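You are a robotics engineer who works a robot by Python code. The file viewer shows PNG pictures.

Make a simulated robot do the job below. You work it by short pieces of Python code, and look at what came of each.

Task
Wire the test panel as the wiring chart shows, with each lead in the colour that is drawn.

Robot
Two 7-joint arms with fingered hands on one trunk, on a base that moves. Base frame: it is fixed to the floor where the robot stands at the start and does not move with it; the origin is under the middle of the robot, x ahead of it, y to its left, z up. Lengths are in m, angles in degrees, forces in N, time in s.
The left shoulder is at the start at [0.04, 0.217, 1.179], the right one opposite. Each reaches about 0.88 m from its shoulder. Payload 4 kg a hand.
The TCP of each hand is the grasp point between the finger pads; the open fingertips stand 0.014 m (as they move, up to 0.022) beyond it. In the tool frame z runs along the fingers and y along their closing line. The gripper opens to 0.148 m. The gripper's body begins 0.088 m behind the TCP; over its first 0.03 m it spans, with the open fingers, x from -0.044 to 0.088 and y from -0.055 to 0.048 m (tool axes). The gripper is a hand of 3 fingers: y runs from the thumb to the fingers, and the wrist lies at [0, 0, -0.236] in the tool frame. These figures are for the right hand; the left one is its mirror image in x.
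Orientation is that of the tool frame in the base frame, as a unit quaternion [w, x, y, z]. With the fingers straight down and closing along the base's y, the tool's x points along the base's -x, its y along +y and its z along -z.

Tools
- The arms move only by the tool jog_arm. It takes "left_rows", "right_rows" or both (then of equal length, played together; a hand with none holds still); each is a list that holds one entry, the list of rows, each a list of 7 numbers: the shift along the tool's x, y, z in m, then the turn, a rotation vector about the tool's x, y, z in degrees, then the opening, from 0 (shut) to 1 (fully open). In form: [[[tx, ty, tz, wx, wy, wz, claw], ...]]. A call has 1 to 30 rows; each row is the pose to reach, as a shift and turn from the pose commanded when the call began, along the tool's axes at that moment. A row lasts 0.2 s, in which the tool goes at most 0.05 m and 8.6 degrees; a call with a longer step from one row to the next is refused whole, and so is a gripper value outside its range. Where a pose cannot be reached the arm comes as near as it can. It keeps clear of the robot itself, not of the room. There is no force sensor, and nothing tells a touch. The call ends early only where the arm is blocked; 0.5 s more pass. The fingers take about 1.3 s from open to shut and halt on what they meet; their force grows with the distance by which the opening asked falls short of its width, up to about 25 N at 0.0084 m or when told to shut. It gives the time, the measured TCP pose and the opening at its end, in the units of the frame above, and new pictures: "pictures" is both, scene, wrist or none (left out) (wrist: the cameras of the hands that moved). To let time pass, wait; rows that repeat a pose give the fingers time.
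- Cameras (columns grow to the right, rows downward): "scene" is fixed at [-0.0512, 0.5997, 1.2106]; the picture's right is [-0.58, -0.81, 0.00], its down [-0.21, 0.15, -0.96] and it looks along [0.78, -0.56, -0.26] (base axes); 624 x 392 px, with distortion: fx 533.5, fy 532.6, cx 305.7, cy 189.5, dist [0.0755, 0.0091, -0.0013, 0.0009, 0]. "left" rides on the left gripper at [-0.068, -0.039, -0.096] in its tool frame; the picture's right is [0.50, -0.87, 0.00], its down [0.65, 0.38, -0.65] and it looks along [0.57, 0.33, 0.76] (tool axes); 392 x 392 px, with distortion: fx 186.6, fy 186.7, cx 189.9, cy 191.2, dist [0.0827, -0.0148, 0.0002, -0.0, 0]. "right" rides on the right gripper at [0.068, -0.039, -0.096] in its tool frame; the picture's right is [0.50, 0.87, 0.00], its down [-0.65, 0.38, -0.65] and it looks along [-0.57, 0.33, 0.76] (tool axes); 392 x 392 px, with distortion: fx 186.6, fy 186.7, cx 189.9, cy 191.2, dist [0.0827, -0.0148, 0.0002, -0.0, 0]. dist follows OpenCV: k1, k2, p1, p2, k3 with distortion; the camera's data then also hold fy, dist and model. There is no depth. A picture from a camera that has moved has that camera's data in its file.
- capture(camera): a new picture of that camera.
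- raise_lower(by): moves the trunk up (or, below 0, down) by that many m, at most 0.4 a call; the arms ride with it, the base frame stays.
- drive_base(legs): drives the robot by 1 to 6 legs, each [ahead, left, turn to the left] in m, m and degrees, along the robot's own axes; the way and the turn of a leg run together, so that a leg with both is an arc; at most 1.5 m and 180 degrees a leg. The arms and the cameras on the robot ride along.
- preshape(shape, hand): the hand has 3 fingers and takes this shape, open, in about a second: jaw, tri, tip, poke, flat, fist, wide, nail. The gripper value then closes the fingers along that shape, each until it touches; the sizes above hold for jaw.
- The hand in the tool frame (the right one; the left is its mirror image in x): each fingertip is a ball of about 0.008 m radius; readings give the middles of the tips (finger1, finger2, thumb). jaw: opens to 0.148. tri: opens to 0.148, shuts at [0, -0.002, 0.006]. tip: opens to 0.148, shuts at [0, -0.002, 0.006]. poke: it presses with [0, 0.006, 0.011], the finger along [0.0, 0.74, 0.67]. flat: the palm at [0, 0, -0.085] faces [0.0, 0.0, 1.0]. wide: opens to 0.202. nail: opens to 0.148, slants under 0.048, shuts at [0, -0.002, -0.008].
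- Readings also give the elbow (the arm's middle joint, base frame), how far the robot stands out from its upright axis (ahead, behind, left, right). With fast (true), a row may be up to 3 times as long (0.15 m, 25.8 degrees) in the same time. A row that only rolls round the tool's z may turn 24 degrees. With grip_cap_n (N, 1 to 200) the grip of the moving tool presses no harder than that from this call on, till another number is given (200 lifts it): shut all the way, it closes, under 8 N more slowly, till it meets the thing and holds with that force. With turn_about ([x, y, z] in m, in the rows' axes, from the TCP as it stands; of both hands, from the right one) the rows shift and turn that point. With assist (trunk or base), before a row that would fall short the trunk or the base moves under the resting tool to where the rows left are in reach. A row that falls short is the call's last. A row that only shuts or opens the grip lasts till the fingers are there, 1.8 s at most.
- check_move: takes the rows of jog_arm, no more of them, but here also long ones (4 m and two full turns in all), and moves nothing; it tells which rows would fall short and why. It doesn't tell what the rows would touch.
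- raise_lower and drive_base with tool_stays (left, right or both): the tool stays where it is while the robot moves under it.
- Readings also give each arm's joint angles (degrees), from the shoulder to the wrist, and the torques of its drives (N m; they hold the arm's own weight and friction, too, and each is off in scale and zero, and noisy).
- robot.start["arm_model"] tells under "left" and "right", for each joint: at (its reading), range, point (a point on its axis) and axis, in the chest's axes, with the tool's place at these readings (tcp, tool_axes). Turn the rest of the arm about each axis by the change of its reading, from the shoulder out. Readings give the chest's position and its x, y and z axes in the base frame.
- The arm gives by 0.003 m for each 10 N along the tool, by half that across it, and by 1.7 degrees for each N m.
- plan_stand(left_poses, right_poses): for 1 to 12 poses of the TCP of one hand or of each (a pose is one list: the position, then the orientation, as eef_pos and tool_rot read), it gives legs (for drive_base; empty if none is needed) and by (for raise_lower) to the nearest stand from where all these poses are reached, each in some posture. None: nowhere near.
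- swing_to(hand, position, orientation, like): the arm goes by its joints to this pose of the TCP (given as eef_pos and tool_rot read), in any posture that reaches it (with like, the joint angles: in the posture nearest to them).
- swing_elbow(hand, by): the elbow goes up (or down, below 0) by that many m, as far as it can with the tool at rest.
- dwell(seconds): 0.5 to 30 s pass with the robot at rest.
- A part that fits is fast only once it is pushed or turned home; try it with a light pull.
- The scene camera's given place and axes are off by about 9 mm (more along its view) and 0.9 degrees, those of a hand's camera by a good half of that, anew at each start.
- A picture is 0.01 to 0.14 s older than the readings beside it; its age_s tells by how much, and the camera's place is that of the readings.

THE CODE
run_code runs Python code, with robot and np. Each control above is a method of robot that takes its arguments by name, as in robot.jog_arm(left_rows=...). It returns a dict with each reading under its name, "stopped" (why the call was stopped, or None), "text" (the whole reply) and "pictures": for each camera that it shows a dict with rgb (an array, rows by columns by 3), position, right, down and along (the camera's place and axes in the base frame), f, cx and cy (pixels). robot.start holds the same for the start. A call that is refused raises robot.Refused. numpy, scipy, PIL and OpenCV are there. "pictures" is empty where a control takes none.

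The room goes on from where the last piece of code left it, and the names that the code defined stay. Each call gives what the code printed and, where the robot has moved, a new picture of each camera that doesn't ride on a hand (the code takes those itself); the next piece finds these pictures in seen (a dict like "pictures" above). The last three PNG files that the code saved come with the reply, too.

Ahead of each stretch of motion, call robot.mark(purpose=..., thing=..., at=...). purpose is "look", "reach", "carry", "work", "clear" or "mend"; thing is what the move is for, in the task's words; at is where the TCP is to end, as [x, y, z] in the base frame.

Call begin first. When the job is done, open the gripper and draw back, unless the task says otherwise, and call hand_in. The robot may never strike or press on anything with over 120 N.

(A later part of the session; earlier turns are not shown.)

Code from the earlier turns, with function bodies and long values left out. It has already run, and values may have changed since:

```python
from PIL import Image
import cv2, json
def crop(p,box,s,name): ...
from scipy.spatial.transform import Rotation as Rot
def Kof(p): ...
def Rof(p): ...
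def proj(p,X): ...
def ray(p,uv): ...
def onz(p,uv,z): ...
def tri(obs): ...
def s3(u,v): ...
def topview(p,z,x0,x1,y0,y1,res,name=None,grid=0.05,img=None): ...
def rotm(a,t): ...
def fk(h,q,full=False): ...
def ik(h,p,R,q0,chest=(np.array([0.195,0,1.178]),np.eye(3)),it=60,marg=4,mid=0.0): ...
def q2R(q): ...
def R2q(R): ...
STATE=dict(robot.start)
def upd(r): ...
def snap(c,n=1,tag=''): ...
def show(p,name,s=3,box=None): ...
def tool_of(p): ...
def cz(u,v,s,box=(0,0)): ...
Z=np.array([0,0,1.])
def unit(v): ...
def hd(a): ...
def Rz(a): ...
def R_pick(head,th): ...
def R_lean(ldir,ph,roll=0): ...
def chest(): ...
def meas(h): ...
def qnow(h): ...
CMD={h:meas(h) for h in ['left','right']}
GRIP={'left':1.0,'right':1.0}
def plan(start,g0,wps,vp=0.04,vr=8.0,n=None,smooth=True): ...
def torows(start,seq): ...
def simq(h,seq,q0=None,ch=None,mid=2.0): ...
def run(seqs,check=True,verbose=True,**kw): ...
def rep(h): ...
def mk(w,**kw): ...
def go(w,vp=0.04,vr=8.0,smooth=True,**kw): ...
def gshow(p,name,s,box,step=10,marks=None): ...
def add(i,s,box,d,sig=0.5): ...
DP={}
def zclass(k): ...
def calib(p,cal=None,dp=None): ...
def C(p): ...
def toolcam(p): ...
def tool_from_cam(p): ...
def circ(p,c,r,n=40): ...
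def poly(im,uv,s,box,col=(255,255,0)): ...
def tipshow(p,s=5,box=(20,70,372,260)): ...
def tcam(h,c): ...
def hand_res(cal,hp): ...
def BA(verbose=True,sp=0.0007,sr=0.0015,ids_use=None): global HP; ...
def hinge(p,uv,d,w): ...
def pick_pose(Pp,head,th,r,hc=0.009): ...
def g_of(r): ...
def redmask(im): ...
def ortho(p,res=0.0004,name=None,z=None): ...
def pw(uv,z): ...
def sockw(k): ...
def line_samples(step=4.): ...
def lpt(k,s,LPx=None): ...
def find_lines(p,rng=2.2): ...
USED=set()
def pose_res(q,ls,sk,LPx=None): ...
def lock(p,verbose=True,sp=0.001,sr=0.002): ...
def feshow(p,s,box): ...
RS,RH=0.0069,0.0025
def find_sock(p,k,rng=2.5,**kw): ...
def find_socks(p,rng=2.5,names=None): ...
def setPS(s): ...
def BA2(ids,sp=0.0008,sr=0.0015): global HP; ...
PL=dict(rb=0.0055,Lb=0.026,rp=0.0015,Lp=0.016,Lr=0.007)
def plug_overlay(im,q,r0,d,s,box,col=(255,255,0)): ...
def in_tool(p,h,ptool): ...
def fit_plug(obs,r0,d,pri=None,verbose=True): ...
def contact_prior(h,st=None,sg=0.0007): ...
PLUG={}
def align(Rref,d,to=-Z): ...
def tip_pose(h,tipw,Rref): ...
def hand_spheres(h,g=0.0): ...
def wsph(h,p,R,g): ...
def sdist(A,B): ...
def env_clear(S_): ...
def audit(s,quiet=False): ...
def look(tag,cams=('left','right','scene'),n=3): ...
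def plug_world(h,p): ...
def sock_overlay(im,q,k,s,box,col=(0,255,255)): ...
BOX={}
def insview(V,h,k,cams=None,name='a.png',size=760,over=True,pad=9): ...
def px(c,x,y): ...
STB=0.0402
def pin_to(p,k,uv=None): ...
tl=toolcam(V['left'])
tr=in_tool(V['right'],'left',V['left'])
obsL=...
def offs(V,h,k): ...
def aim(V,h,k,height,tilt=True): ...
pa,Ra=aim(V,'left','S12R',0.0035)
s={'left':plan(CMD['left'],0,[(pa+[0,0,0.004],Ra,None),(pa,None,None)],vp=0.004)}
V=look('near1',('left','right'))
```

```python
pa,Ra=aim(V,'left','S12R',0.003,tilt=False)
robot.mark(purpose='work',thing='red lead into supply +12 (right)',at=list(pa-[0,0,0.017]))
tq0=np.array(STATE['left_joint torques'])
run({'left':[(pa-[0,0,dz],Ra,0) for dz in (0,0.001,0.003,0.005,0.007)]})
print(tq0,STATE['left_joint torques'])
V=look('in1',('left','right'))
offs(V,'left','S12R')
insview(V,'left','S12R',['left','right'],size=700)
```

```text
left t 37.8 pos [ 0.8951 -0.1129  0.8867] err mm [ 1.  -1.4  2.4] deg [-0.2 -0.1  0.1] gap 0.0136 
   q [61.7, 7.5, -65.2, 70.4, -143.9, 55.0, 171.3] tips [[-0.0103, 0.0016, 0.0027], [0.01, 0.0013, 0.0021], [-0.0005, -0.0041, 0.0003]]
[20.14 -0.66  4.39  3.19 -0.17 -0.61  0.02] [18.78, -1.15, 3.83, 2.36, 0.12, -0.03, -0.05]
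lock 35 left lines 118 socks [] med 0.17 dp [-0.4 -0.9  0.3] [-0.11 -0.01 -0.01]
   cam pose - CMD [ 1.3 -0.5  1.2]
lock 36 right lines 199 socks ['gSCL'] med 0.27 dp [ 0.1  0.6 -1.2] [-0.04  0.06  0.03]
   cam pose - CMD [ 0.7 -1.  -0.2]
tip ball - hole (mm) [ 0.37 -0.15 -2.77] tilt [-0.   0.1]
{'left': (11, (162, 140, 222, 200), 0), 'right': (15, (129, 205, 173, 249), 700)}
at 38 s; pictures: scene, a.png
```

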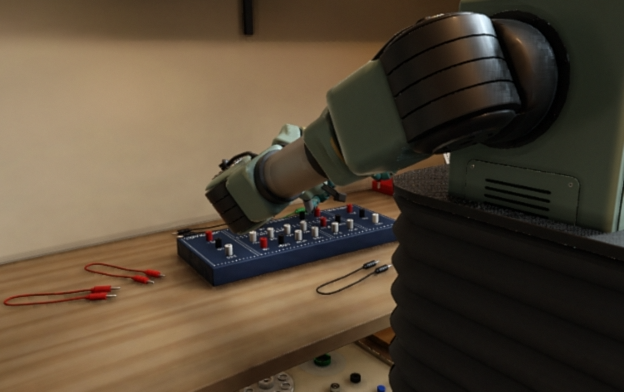

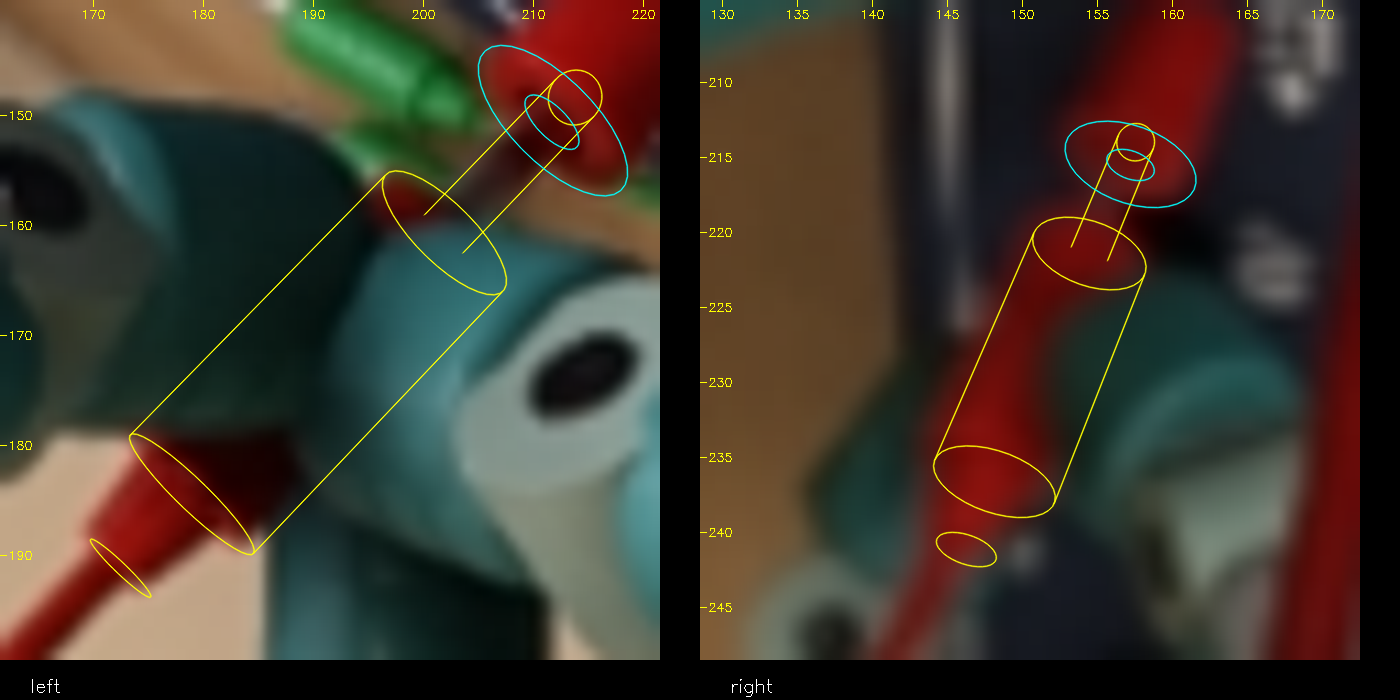

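```python
p0,R0=CMD['left']
run({'left':[(p0-[0,0,dz],R0,0) for dz in (0.002,0.005,0.008,0.011,0.013,0.014)]})
print(STATE['left_joint torques'])
V=look('home1',('left','right'))
offs(V,'left','S12R')
insview(V,'left','S12R',['left','right'],size=700)
```

```text
left t 39.6 pos [ 0.8952 -0.1124  0.877 ] err mm [ 1.1 -0.9  6.7] deg [-0.4 -0.6  0.1] gap 0.0134 
   q [60.6, 7.2, -64.8, 69.2, -143.6, 53.4, 170.2] tips [[-0.0101, 0.0025, 0.0022], [0.01, 0.0022, 0.003], [0.0002, -0.003, 0.0]]
[12.8, -0.02, 1.77, 0.43, 0.14, 1.19, 0.06]
lock 37 left lines 117 socks [] med 0.14 dp [-0.5 -0.2 -0.3] [-0.08 -0.   -0.01]
   cam pose - CMD [ 1.2 -0.2  6.5]
lock 38 right lines 171 socks ['GND', 'gSCL'] med 0.22 dp [ 0.1  0.3 -0.8] [-0.02  0.04  0.  ]
   cam pose - CMD [ 0.3 -1.1  0.2]
tip ball - hole (mm) [  0.51   0.05 -11.38] tilt [ 0.4 -0.1]
{'left': (11, (162, 140, 222, 200), 0), 'right': (15, (131, 200, 175, 244), 700)}
at 40 s; pictures: scene, a.png
```

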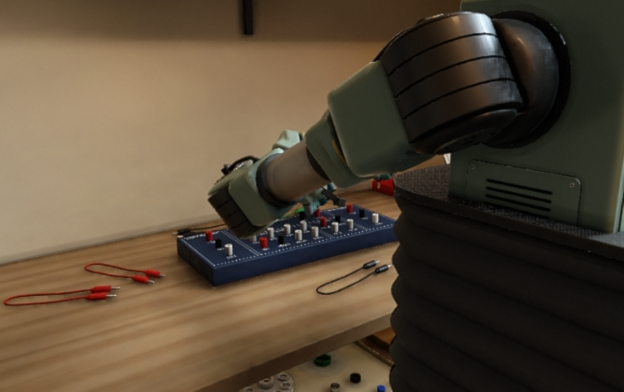

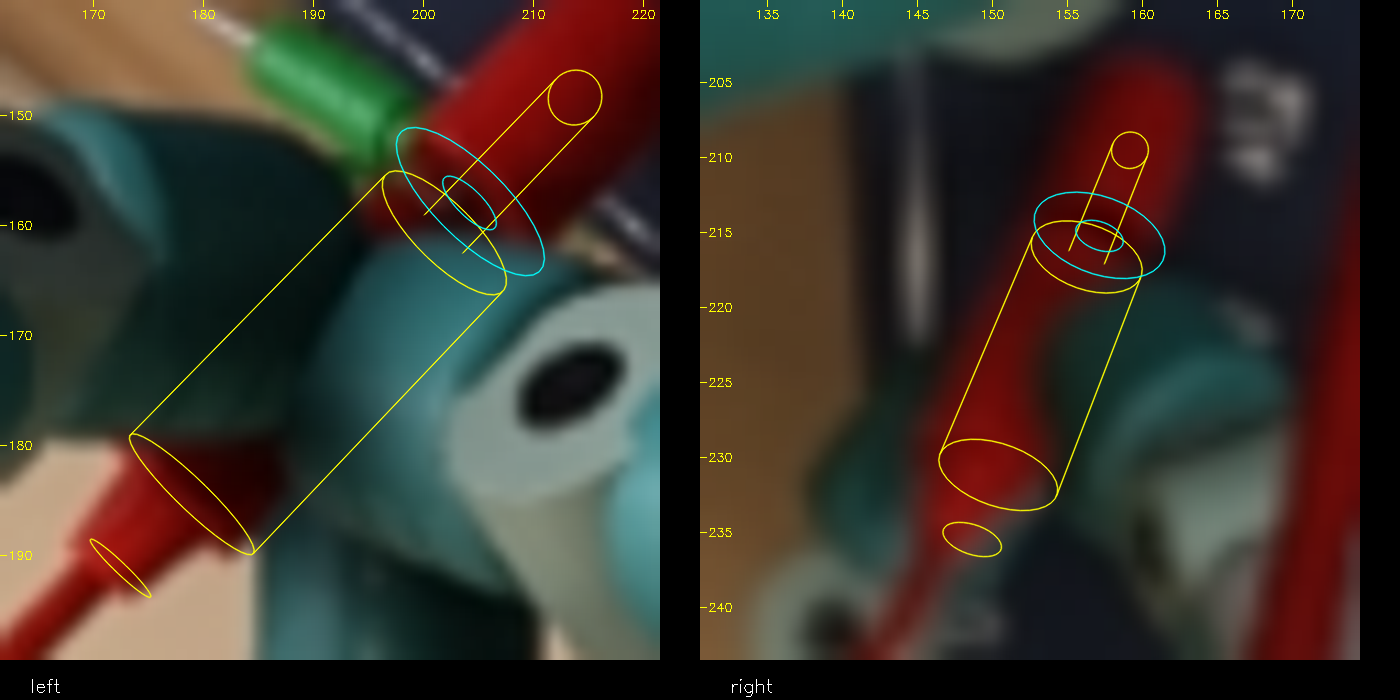

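```python
p0,R0=CMD['left']
run({'left':[(p0-[0,0,dz],R0,0) for dz in (0.002,0.004,0.006)]})
print(STATE['left_joint torques'])
V=look('home1',('left','right'))
offs(V,'left','S12R')
insview(V,'left','S12R',['left','right'],size=700)
```

```text
left t 40.6 pos [ 0.8947 -0.1123  0.8739] err mm [ 0.6 -0.8  9.6] deg [-0.5 -0.6  0.1] gap 0.013 
   q [60.2, 7.1, -64.7, 68.7, -143.6, 52.8, 169.9] tips [[-0.0099, 0.0022, 0.0041], [0.01, 0.0022, 0.003], [0.0002, -0.003, 0.0]]
[11.89, -0.68, 1.18, 0.47, 0.3, 1.46, 0.08]
lock 39 left lines 118 socks [] med 0.12 dp [ 0.2  0.3 -0.5] [-0.07  0.05  0.03]
   cam pose - CMD [1.  0.  8.5]
lock 40 right lines 170 socks ['gSCL'] med 0.24 dp [0.1 0.1 0. ] [ 0.05  0.09 -0.01]
   cam pose - CMD [ 0.1 -0.7  0.7]
tip ball - hole (mm) [  0.39   0.23 -15.38] tilt [ 0.5 -0.2]
{'left': (11, (162, 140, 222, 200), 0), 'right': (16, (133, 199, 175, 241), 700)}
at 41 s; pictures: scene, a.png
```

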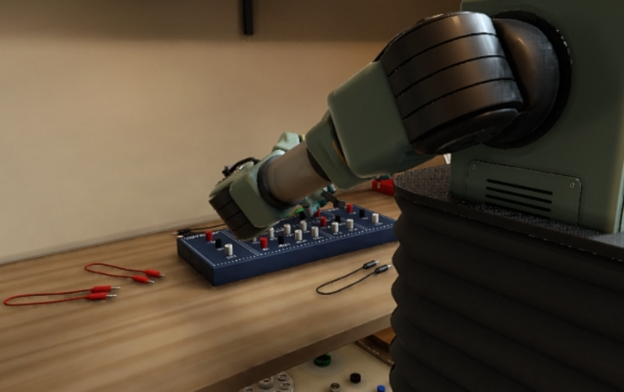

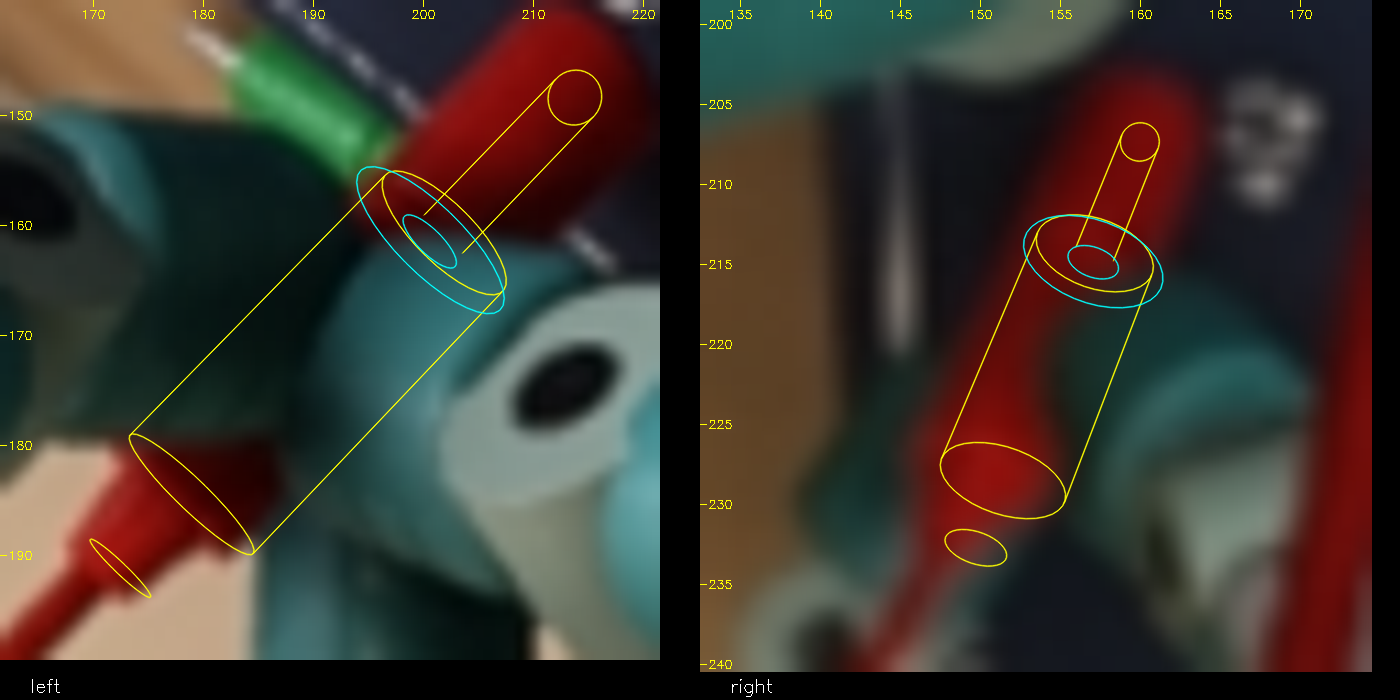

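```python
p0,R0=CMD['left']
run({'left':[(p0-[0,0,dz],R0,0) for dz in (0.002,0.004)]})
print(STATE['left_joint torques'])
V=look('home1',('left','right'))
offs(V,'left','S12R')
insview(V,'left','S12R',['left','right'],size=700)
```

```text
left t 41.2 pos [ 0.8961 -0.1122  0.872 ] err mm [ 2.  -0.7 11.7] deg [-0.7 -1.   0. ] gap 0.0129 
   q [59.9, 7.0, -64.6, 68.5, -143.5, 52.2, 169.8] tips [[-0.0101, 0.0033, 0.0041], [0.01, 0.0022, 0.003], [0.0003, -0.0021, -0.0014]]
[9.48, -0.9, -0.09, -1.13, 0.22, 1.9, -0.06]
lock 41 left lines 117 socks [] med 0.12 dp [ 1.9 -0.2 -1.6] [-0.08  0.03  0.05]
   cam pose - CMD [ 0.8  0.1 11.8]
lock 42 right lines 164 socks ['gSCL', 'gSDA'] med 0.21 dp [ 0.  -0.1  0.3] [ 0.07  0.07 -0.04]
   cam pose - CMD [-0.3 -0.6  1.4]
tip ball - hole (mm) [  0.35   0.19 -16.  ] tilt [ 0.8 -0.3]
{'left': (11, (162, 140, 222, 200), 0), 'right': (16, (133, 198, 175, 240), 700)}
at 41 s; pictures: scene, a.png
```

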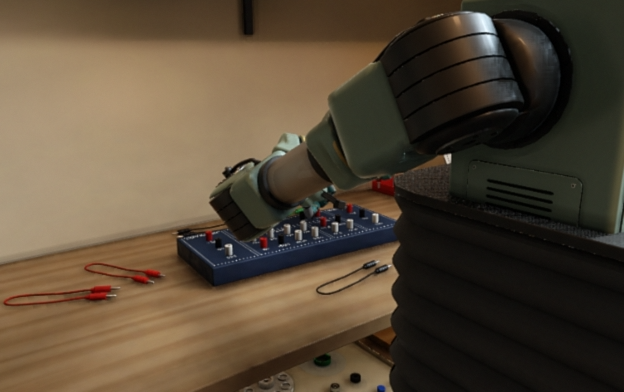

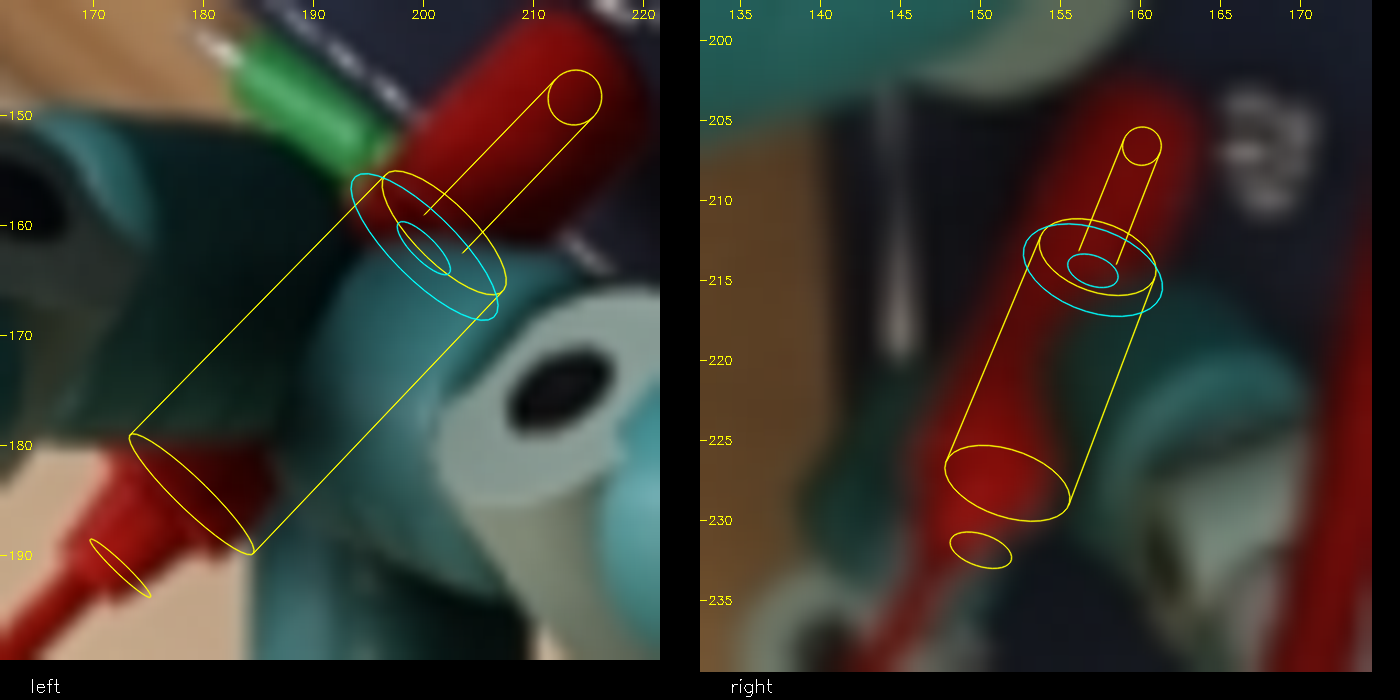

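```python
USED.add('S12R')
p0,R0=CMD['left']
robot.mark(purpose='clear',thing='red lead in supply +12 (right)',at=list(p0+[0,0,0.013]))
run({'left':[(p0+[0,0,0.005],R0,0),(p0+[0,0,0.010],R0,0),(p0+[0,0,0.0125],R0,0.0),(p0+[0,0,0.0125],R0,0.2)]})
V=look('rel1',('left','right'))
def seatview(V,k,cams,name='a.png',size=700,over=True):
    ims=[]; r0=sockw(k)+[0,0,PL['Lb']]
    for c in cams:
        q=C(V[c]); uv=proj(q,[r0+[0,0,0.01],sockw(k)-[0,0,0.012]]); m=uv.mean(0); w=int(max(np.abs(uv[0]-uv[1]).max()/2+8,12)); box=(int(m[0])-w,int(m[1])-w,int(m[0])+w,int(m[1])+w); s=max(size//(2*w),1)
        im=gshow(V[c],None,s,box)
        if over: plug_overlay(im,q,r0,-Z,s,box); sock_overlay(im,q,k,s,box)
        BOX[c]=(s,box,size*len(ims)); can=np.zeros((size,size,3),np.uint8); can[:im.shape[0],:im.shape[1]]=im[:size,:size]; ims.append(can)
    out=np.hstack(ims)
    if name: Image.fromarray(out).save(name)
    return out
Image.fromarray(np.vstack([seatview(V,'S12R',['left','right'],None),seatview(V,'S12R',['left','right'],None,over=False)])).save('a.png')
```

```text
left t 42.8 pos [ 0.8953 -0.1131  0.8735] err mm [ 1.2 -1.6  0.7] deg [ 0.1 -0.   0.1] gap 0.0304 
   q [60.4, 7.1, -64.8, 69.3, -144.1, 54.1, 170.3] tips [[-0.0197, 0.0123, 0.0063], [0.021, 0.0124, 0.006], [0.0005, -0.0234, 0.0063]]
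lock 43 left lines 102 socks [] med 0.13 dp [ 1.4 -0.2 -1.1] [-0.01  0.01  0.06]
   cam pose - CMD [ 0.  -1.  -0.9]
lock 44 right lines 170 socks ['SDA', 'gSCL'] med 0.23 dp [-0.3  0.6  0.4] [ 0.07  0.09 -0.01]
   cam pose - CMD [ 0.9 -1.5 -0.1]
at 43 s; pictures: scene, a.png
```

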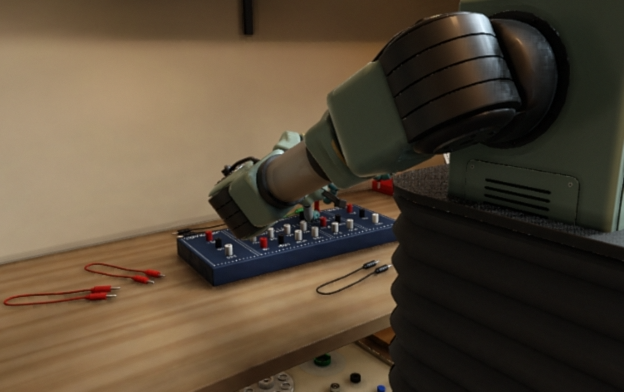

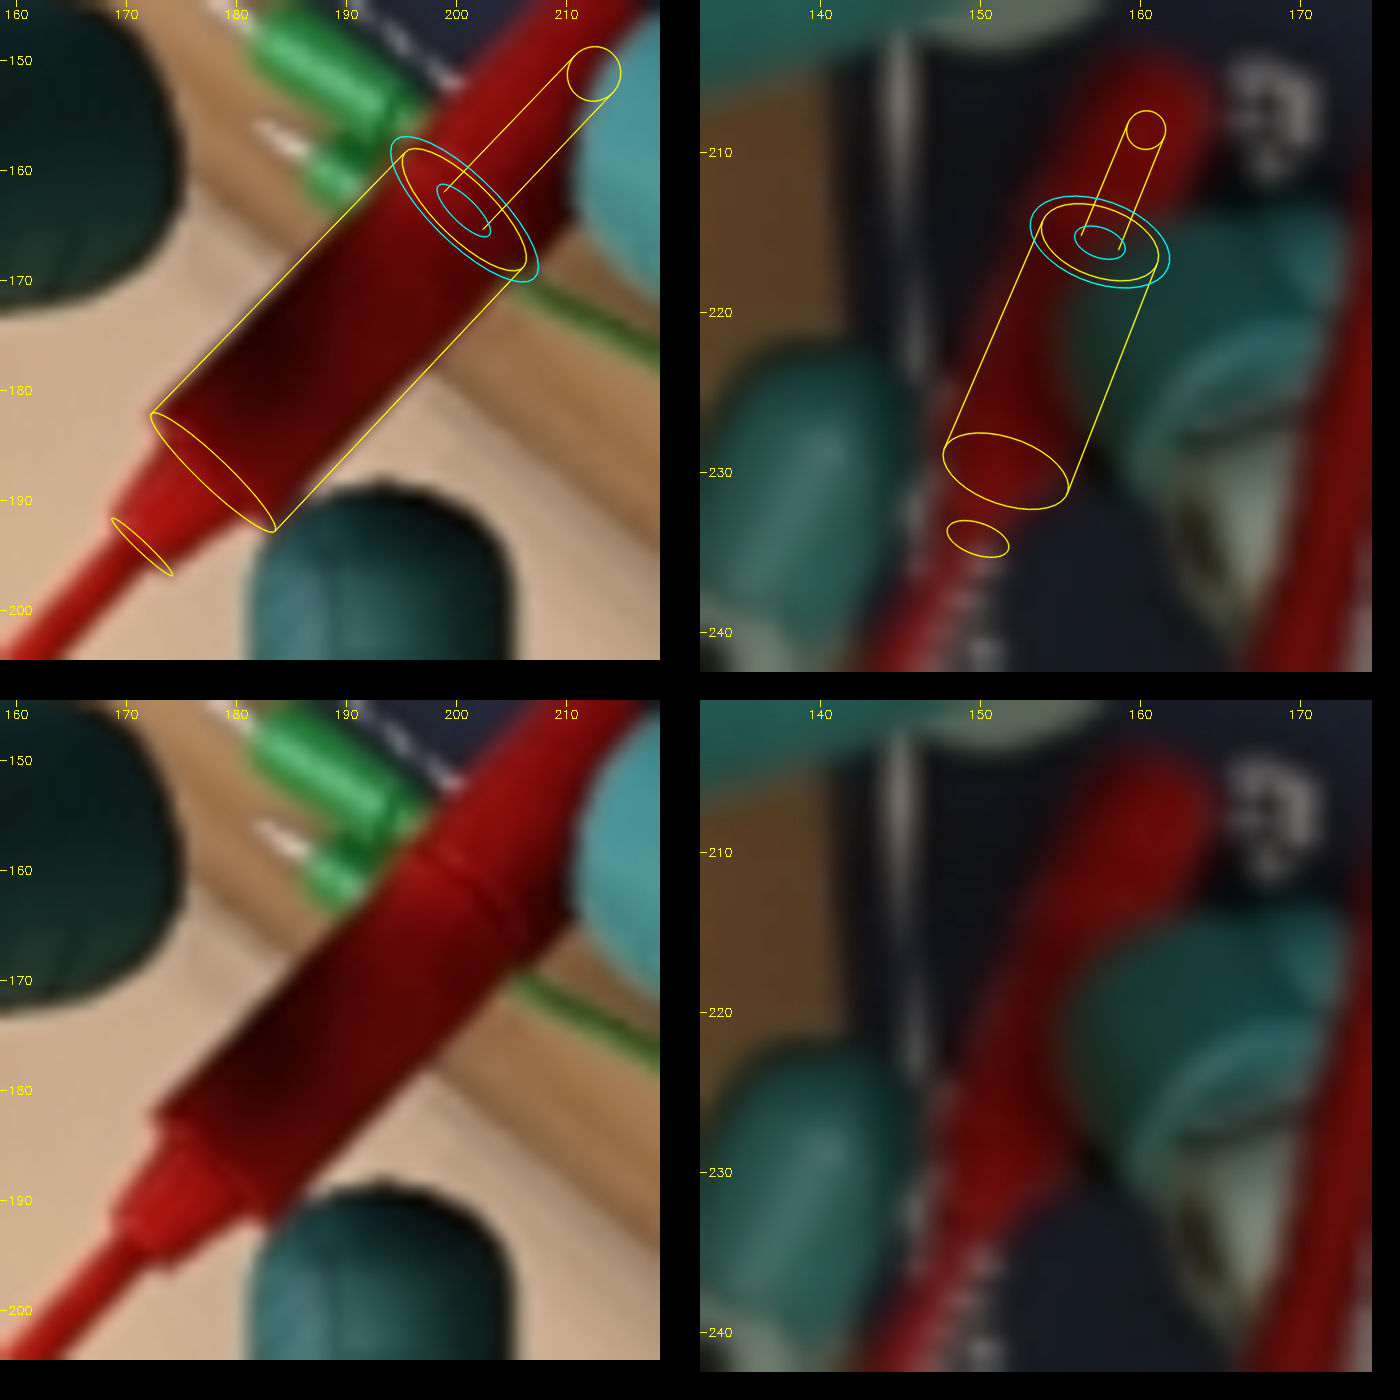

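```python
p0,R0=CMD['left']
CMD['right']=(CMD['right'][0]+[0.0006,-0.0008,-0.0003],CMD['right'][1])
pr_,Rr_=tip_pose('right',sockw('R12')+[0,0,0.012],R_lean(205,13,-120))
wl=[(p0+0.025*hd(130)+[0,0,0.018],None,0.2),(p0+0.06*hd(125)+[0,0,0.045],R0,0.2)]
wr=[(pr_+[-0.004,-0.012,0.012],Rr_,None),(pr_,None,None)]
s={'left':plan(CMD['left'],GRIP['left'],wl,n=8),'right':[(CMD['right'][0],CMD['right'][1],0)]*2+plan(CMD['right'],0,wr,n=8)}; audit(s)
robot.mark(purpose='carry',thing='red lead to right motor +12',at=list(pr_))
run(s)
V=look('hov2')
Image.fromarray(np.hstack([V['left']['rgb'],V['right']['rgb']])).resize((1568,784),Image.BICUBIC).save('b.png')
offs(V,'right','R12'); insview(V,'right','R12',['right','left','scene'],size=640)
```

```text
rows 10 hand-hand 0.059 at 9 tcp sep max 0.175
  left env (0.0042, 'D9', 1) ik 0.0 [  53.   12.  -49.   87. -155.   74.  161.]
  right env (0.0311, 'R12', 9) ik 0.0 [  91.   28. -101.   67. -114.   82.   51.]
left t 45.2 pos [ 0.8608 -0.0631  0.9178] err mm [ 1.2 -0.8 -0. ] deg [ 0.1 -0.   0.1] gap 0.0291 
   q [58.5, 16.2, -59.5, 88.2, -149.6, 66.8, 171.6] tips [[-0.0197, 0.0123, 0.0063], [0.0202, 0.0117, 0.0055], [0.0005, -0.0234, 0.0063]]
right t 45.2 pos [ 0.8793 -0.2005  0.9038] err mm [1.  0.4 0.2] deg [-0. -0.  0.] gap 0.0183 
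   q [84.0, 29.0, -86.3, 68.9, -128.1, 92.6, 47.4] tips [[0.0081, 0.0044, 0.002], [-0.0077, 0.0057, 0.0018], [0.0004, -0.013, 0.0035]]
lock 45 left lines 157 socks ['R12', 'D9'] med 0.08 dp [ 0.3 -0.6 -0.5] [ 0.    0.15 -0.03]
   cam pose - CMD [ 0.3 -0.  -0.6]
lock 46 right lines 194 socks ['R12', 'gV'] med 0.29 dp [-0.1 -0.2 -0.5] [ 0.13 -0.03 -0.05]
   cam pose - CMD [ 0.4 -0.6 -0.6]
tip ball - hole (mm) [ 0.39 -0.64 11.35] tilt [ 0. -0.]
{'left': (10, (79, 50, 141, 112), 640), 'right': (9, (157, 140, 223, 206), 0), 'scene': (15, (328, 171, 370, 213), 1280)}
at 45 s; pictures: scene, b.png, a.png
```

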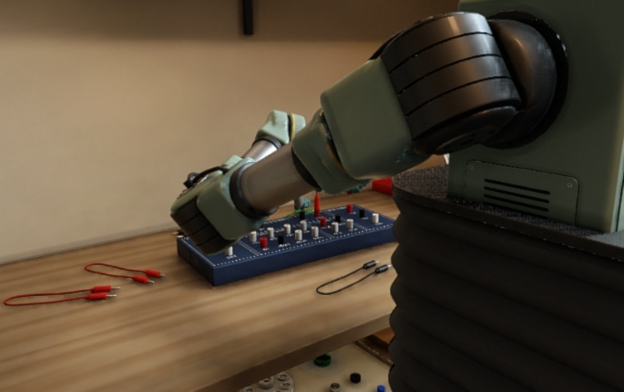

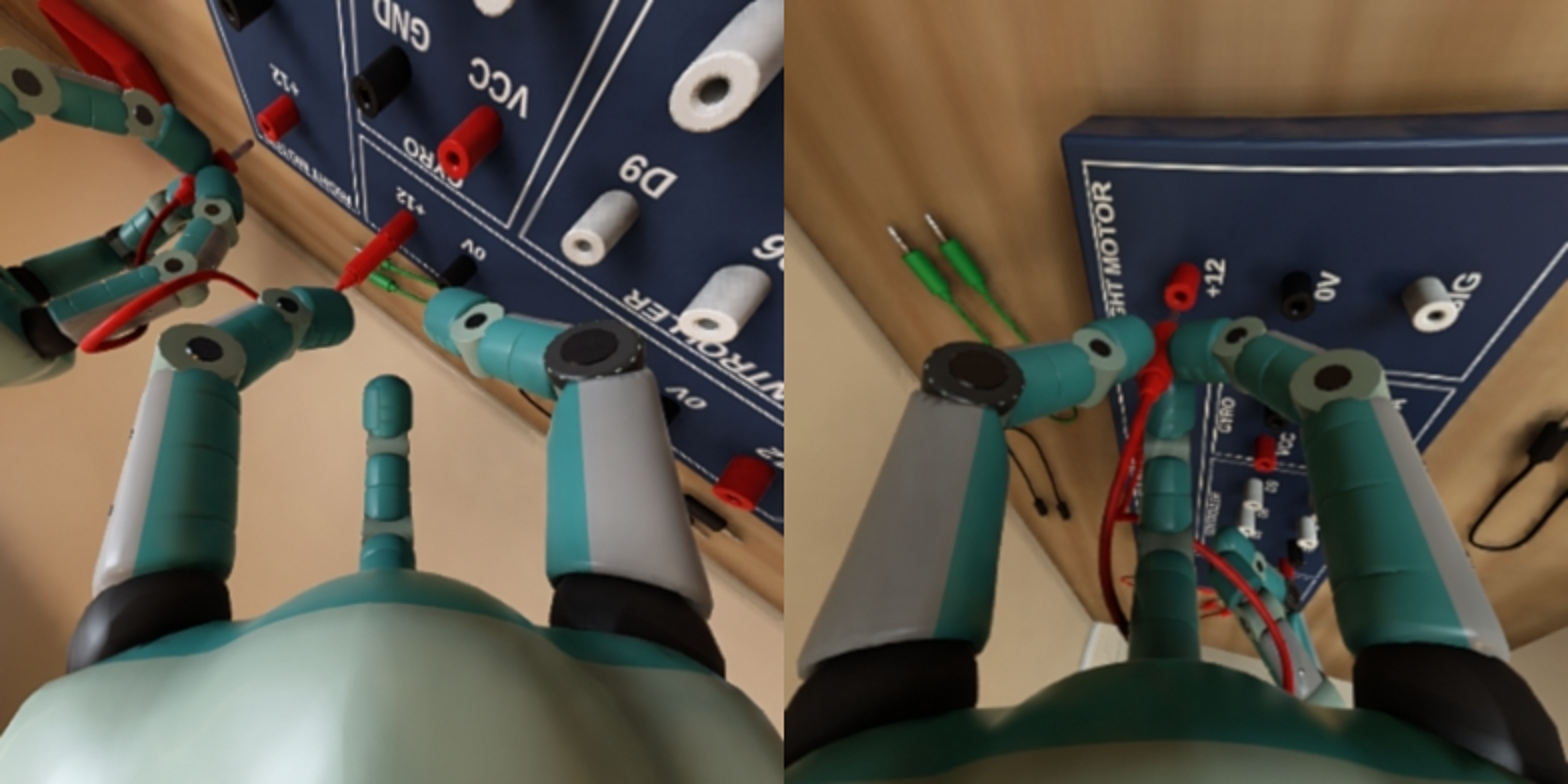

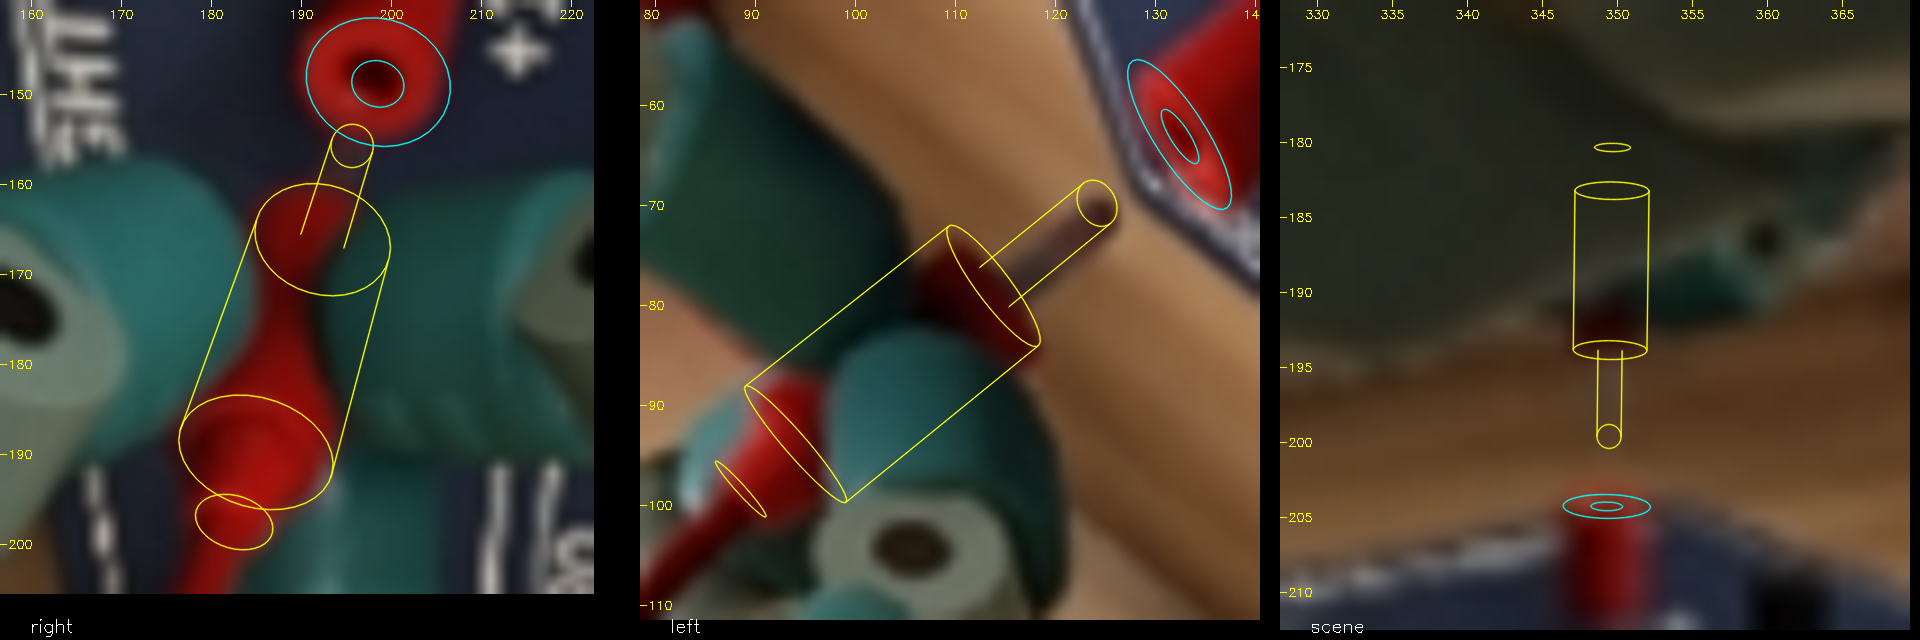

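```python
for c in ['left','right']: pin_to(V[c],'R12')
tr=toolcam(V['right']); tl=in_tool(V['left'],'right',V['right'])
obsR=[(tr,STB,cz(528,372,8,(130,110)),0.3),(tr,0,cz(440,641,8,(130,110)),0.5),(tl,STB,px('left',1099,214),0.3),(tl,PL['Lb'],px('left',992,298),0.5),(tl,'axis',px('left',737,495),0.5),(tl,0,px('left',797,447),0.8)]
PLUG['right']=fit_plug(obsR,*PLUG['right'],contact_prior('right',sg=0.0012))
offs(V,'right','R12')
pa,Ra=aim(V,'right','R12',0.0035)
s={'right':plan(CMD['right'],0,[(pa+[0,0,0.003],Ra,None),(pa,None,None)],vp=0.004)}
robot.mark(purpose='carry',thing='red lead to right motor +12',at=list(pa))
run(s)
V=look('near2',('left','right'))
offs(V,'right','R12')
for c in ['left','right']: pin_to(V[c],'R12')
offs(V,'right','R12'); insview(V,'right','R12',['right','left'],size=700)
```

```text
left socket residual [-0. -0.]
right socket residual [0. 0.]
rear [-1.1 -3.1 -6.2] d [0.149 0.147 0.978] phi 12.1 tipball [ 4.9  2.8 33.1] sd 0.25 res [-0.5  0.3 -0.1  0.2  0.1 -0.5  0.5 -0.5 -0.1 -0.5  0.6 -0.8  0.4]
tip ball - hole (mm) [-0.35  0.13 12.12] tilt [0. 1.]
right t 46.3 pos [ 0.8787 -0.1997  0.8965] err mm [0.  0.8 1.5] deg [ 0.  -0.   0.2] gap 0.0183 
   q [83.5, 28.5, -86.8, 68.7, -128.9, 92.0, 48.0] tips [[0.0081, 0.0044, 0.002], [-0.0077, 0.0057, 0.0018], [0.0004, -0.013, 0.0035]]
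lock 48 left lines 158 socks ['D9'] med 0.09 dp [ 0.3 -0.7 -0.7] [-0.01  0.13 -0.01]
   cam pose - CMD [ 0.3 -0.4 -0.6]
lock 49 right lines 193 socks ['gV'] med 0.27 dp [ 0.8 -1.2 -1. ] [ 0.01 -0.03 -0.01]
   cam pose - CMD [0.6 0.  0.3]
tip ball - hole (mm) [1.05 0.12 4.18] tilt [0.1 0.2]
left socket residual [-0. -0.]
right socket residual [0. 0.]
tip ball - hole (mm) [0.43 1.05 4.64] tilt [0.1 0.2]
{'left': (12, (86, 52, 142, 108), 700), 'right': (10, (157, 143, 221, 207), 0), 'scene': (15, (328, 171, 370, 213), 1280)}
at 46 s; pictures: scene, a.png
```

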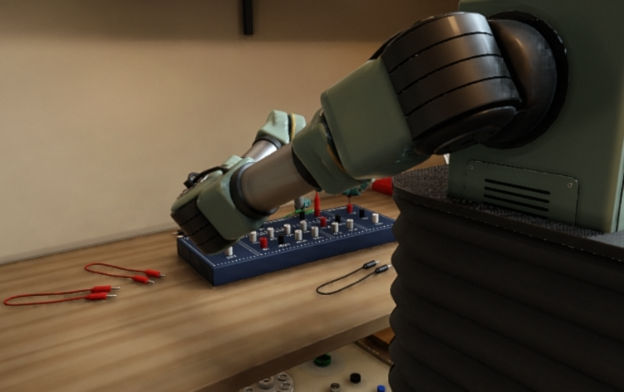

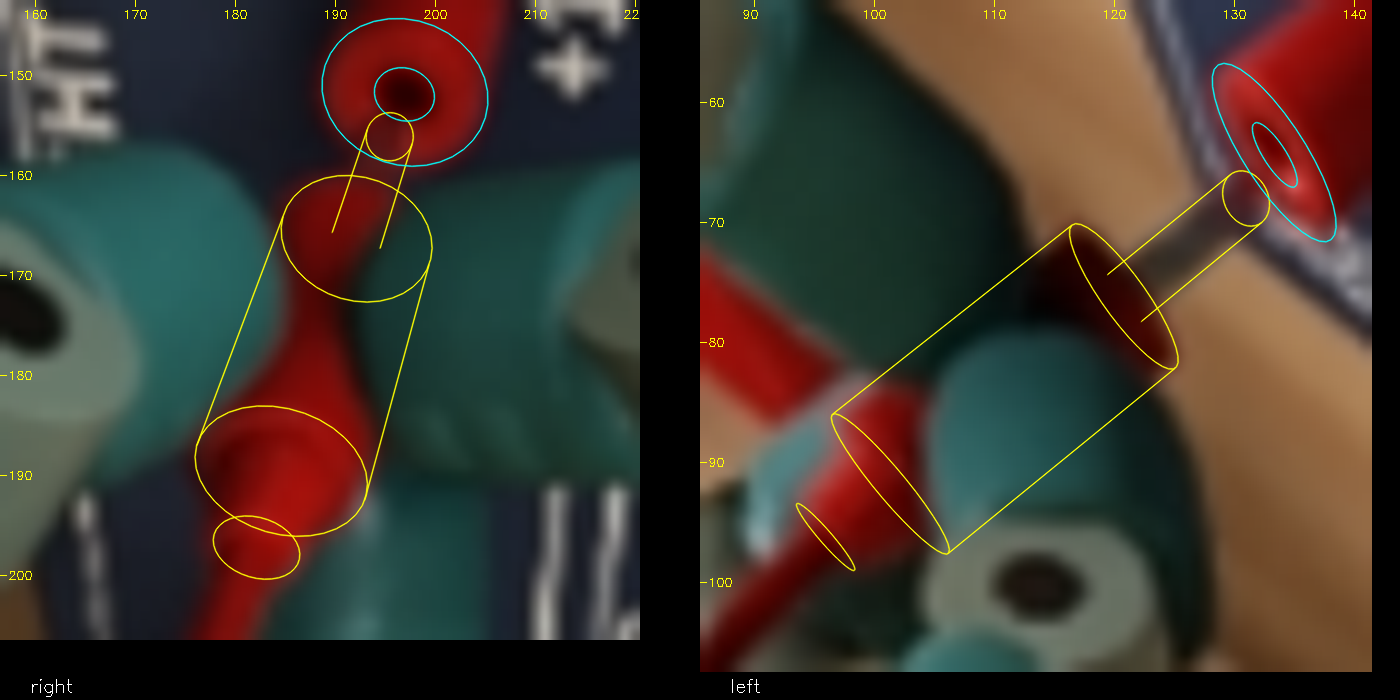

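```python
def enter(V,h,k,thing):
    pa,Ra=aim(V,h,k,0.003,tilt=False); robot.mark(purpose='work',thing=thing,at=list(pa-[0,0,0.018]))
    run({h:[(pa-[0,0,dz],Ra,0) for dz in (0,0.001,0.003,0.005,0.007)]},verbose=False)
    W=look('in',(h,),n=2); e,d=offs(W,h,k); print('   tips',STATE[h+'_fingertips'],'tq',STATE[h+'_joint torques']); return W,e
def push(h,k,dist,cams=None):
    p0,R0=CMD[h]; n=int(np.ceil(dist/0.0032)); dz=np.linspace(0,dist,n+1)[1:]
    run({h:[(p0-[0,0,x],R0,0) for x in dz]},verbose=False)
    W=look('push',cams or (h,),n=2); e,d=offs(W,h,k); print('   tips',STATE[h+'_fingertips'],'tq',STATE[h+'_joint torques']); return W,e
print(STATE['right_joint torques'])
W,e=enter(V,'right','R12','red lead into right motor +12')
if e[2]<-0.0015:
    W,e=push('right','R12',0.020,('right','left'))
    insview(W,'right','R12',['right','left'],size=700)
else:
    W=look('in',('right','left')); insview(W,'right','R12',['right','left'],size=700)
```

```text
[25.65, -1.07, 6.46, 1.52, -0.33, -0.33, 0.22]
lock 50 right lines 206 socks ['SDA'] med 0.31 dp [ 0.4 -0.5 -0.5] [-0.01  0.01 -0.05]
   cam pose - CMD [0.6 0.6 1.7]
tip ball - hole (mm) [ 0.59 -0.41 -3.02] tilt [0.1 0.2]
   tips [[0.0081, 0.0044, 0.002], [-0.0077, 0.0057, 0.0018], [0.0004, -0.013, 0.0035]] tq [23.76, 0.18, 5.6, 1.17, -0.27, -0.3, 0.13]
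lock 51 right lines 213 socks [] med 0.4 dp [-0.8 -1.2  1.1] [ 0.02 -0.06  0.02]
   cam pose - CMD [0.5 0.6 9.7]
lock 52 left lines 158 socks ['D9', 'gV'] med 0.1 dp [ 1.  -1.4  0.3] [ 0.03  0.06 -0.01]
   cam pose - CMD [-1.  -0.1  0.3]
tip ball - hole (mm) [  0.76  -0.34 -15.07] tilt [0.5 0.1]
   tips [[0.0063, 0.0049, 0.0025], [-0.0077, 0.0057, 0.0018], [0.0004, -0.013, 0.0035]] tq [14.16, -1.73, 1.89, 0.28, 0.22, -0.26, 0.1]
{'left': (13, (100, 43, 152, 95), 700), 'right': (11, (158, 147, 218, 207), 0), 'scene': (15, (328, 171, 370, 213), 1280)}
at 49 s; pictures: scene, a.png
```

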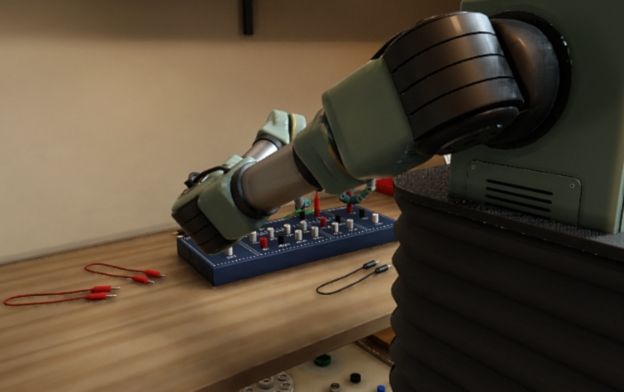

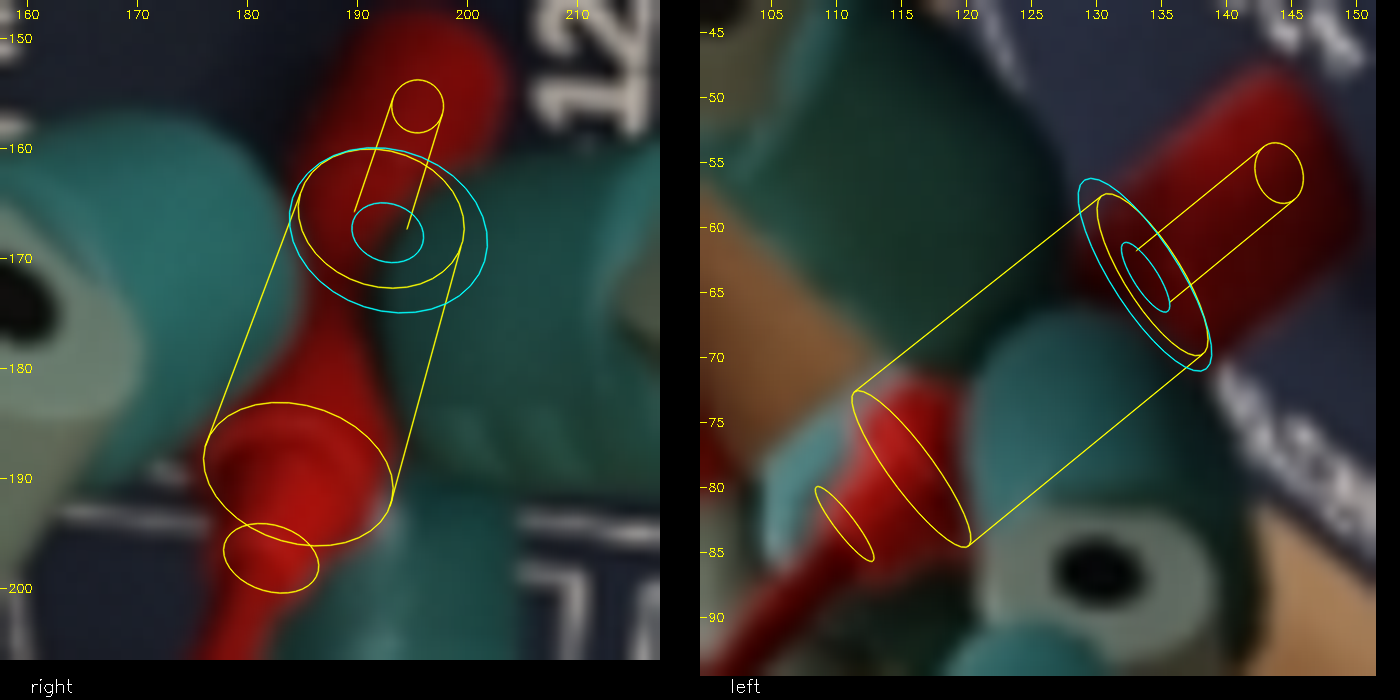

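```python
USED.add('R12')
p0,R0=CMD['right']
robot.mark(purpose='clear',thing='red lead in right motor +12',at=list(p0+[-0.06,-0.03,0.11]))
run({'right':[(p0+[0,0,0.005],R0,0),(p0+[0,0,0.0095],R0,0.0),(p0+[0,0,0.0095],R0,0.18)]},verbose=False)
V=look('rel2',('left','right'))
Image.fromarray(np.hstack([seatview(V,'R12',['left','right'],None,size=500),seatview(V,'R12',['left','right'],None,size=500,over=False)])).save('a.png')
p0,R0=CMD['right']
s={'right':plan(CMD['right'],GRIP['right'],[(p0+[-0.008,-0.004,0.035],None,0.22),(p0+[-0.06,-0.035,0.10],None,0.28)],vp=0.02)}; audit(s); run(s)
V=look('after1')
Image.fromarray(np.hstack([V['left']['rgb'],V['right']['rgb']])).resize((1568,784),Image.BICUBIC).save('b.png')
```

```text
lock 53 left lines 152 socks ['D9', 'gV'] med 0.08 dp [ 1.4 -1.8 -0.1] [0.01 0.08 0.  ]
   cam pose - CMD [ 0.4 -0.2  0.1]
lock 54 right lines 248 socks ['SDA', 'gV'] med 0.4 dp [-1.4 -0.4  1. ] [-0.09 -0.14  0.06]
   cam pose - CMD [0.3 0.3 0.1]
rows 8 hand-hand 0.052 at 0 tcp sep max 0.188
  right env (0.0045, 'R12', 0) ik 0.0 [ 100.   40. -101.   87. -116.   90.   56.]
right t 52.9 pos [ 0.8179 -0.2357  0.9769] err mm [-0.3  0.8  1. ] deg [ 0.3 -0.2  0.1] gap 0.0391 
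   q [91.8, 40.6, -87.1, 88.9, -127.7, 101.4, 51.7] tips [[0.0254, 0.0145, 0.0066], [-0.0244, 0.0136, 0.0059], [-0.0008, -0.0285, 0.0056]]
lock 55 left lines 158 socks ['D9'] med 0.09 dp [ 1.5 -1.7 -0.1] [-0.01  0.08 -0.02]
   cam pose - CMD [ 0.3 -0.4 -0.1]
lock 56 right lines 202 socks ['gG', 'gSCL', 'gSDA'] med 0.24 dp [-0.9 -1.7  0.3] [-0.05 -0.   -0.02]
   cam pose - CMD [-0.3  0.   1.3]
at 53 s; pictures: scene, a.png, b.png
```

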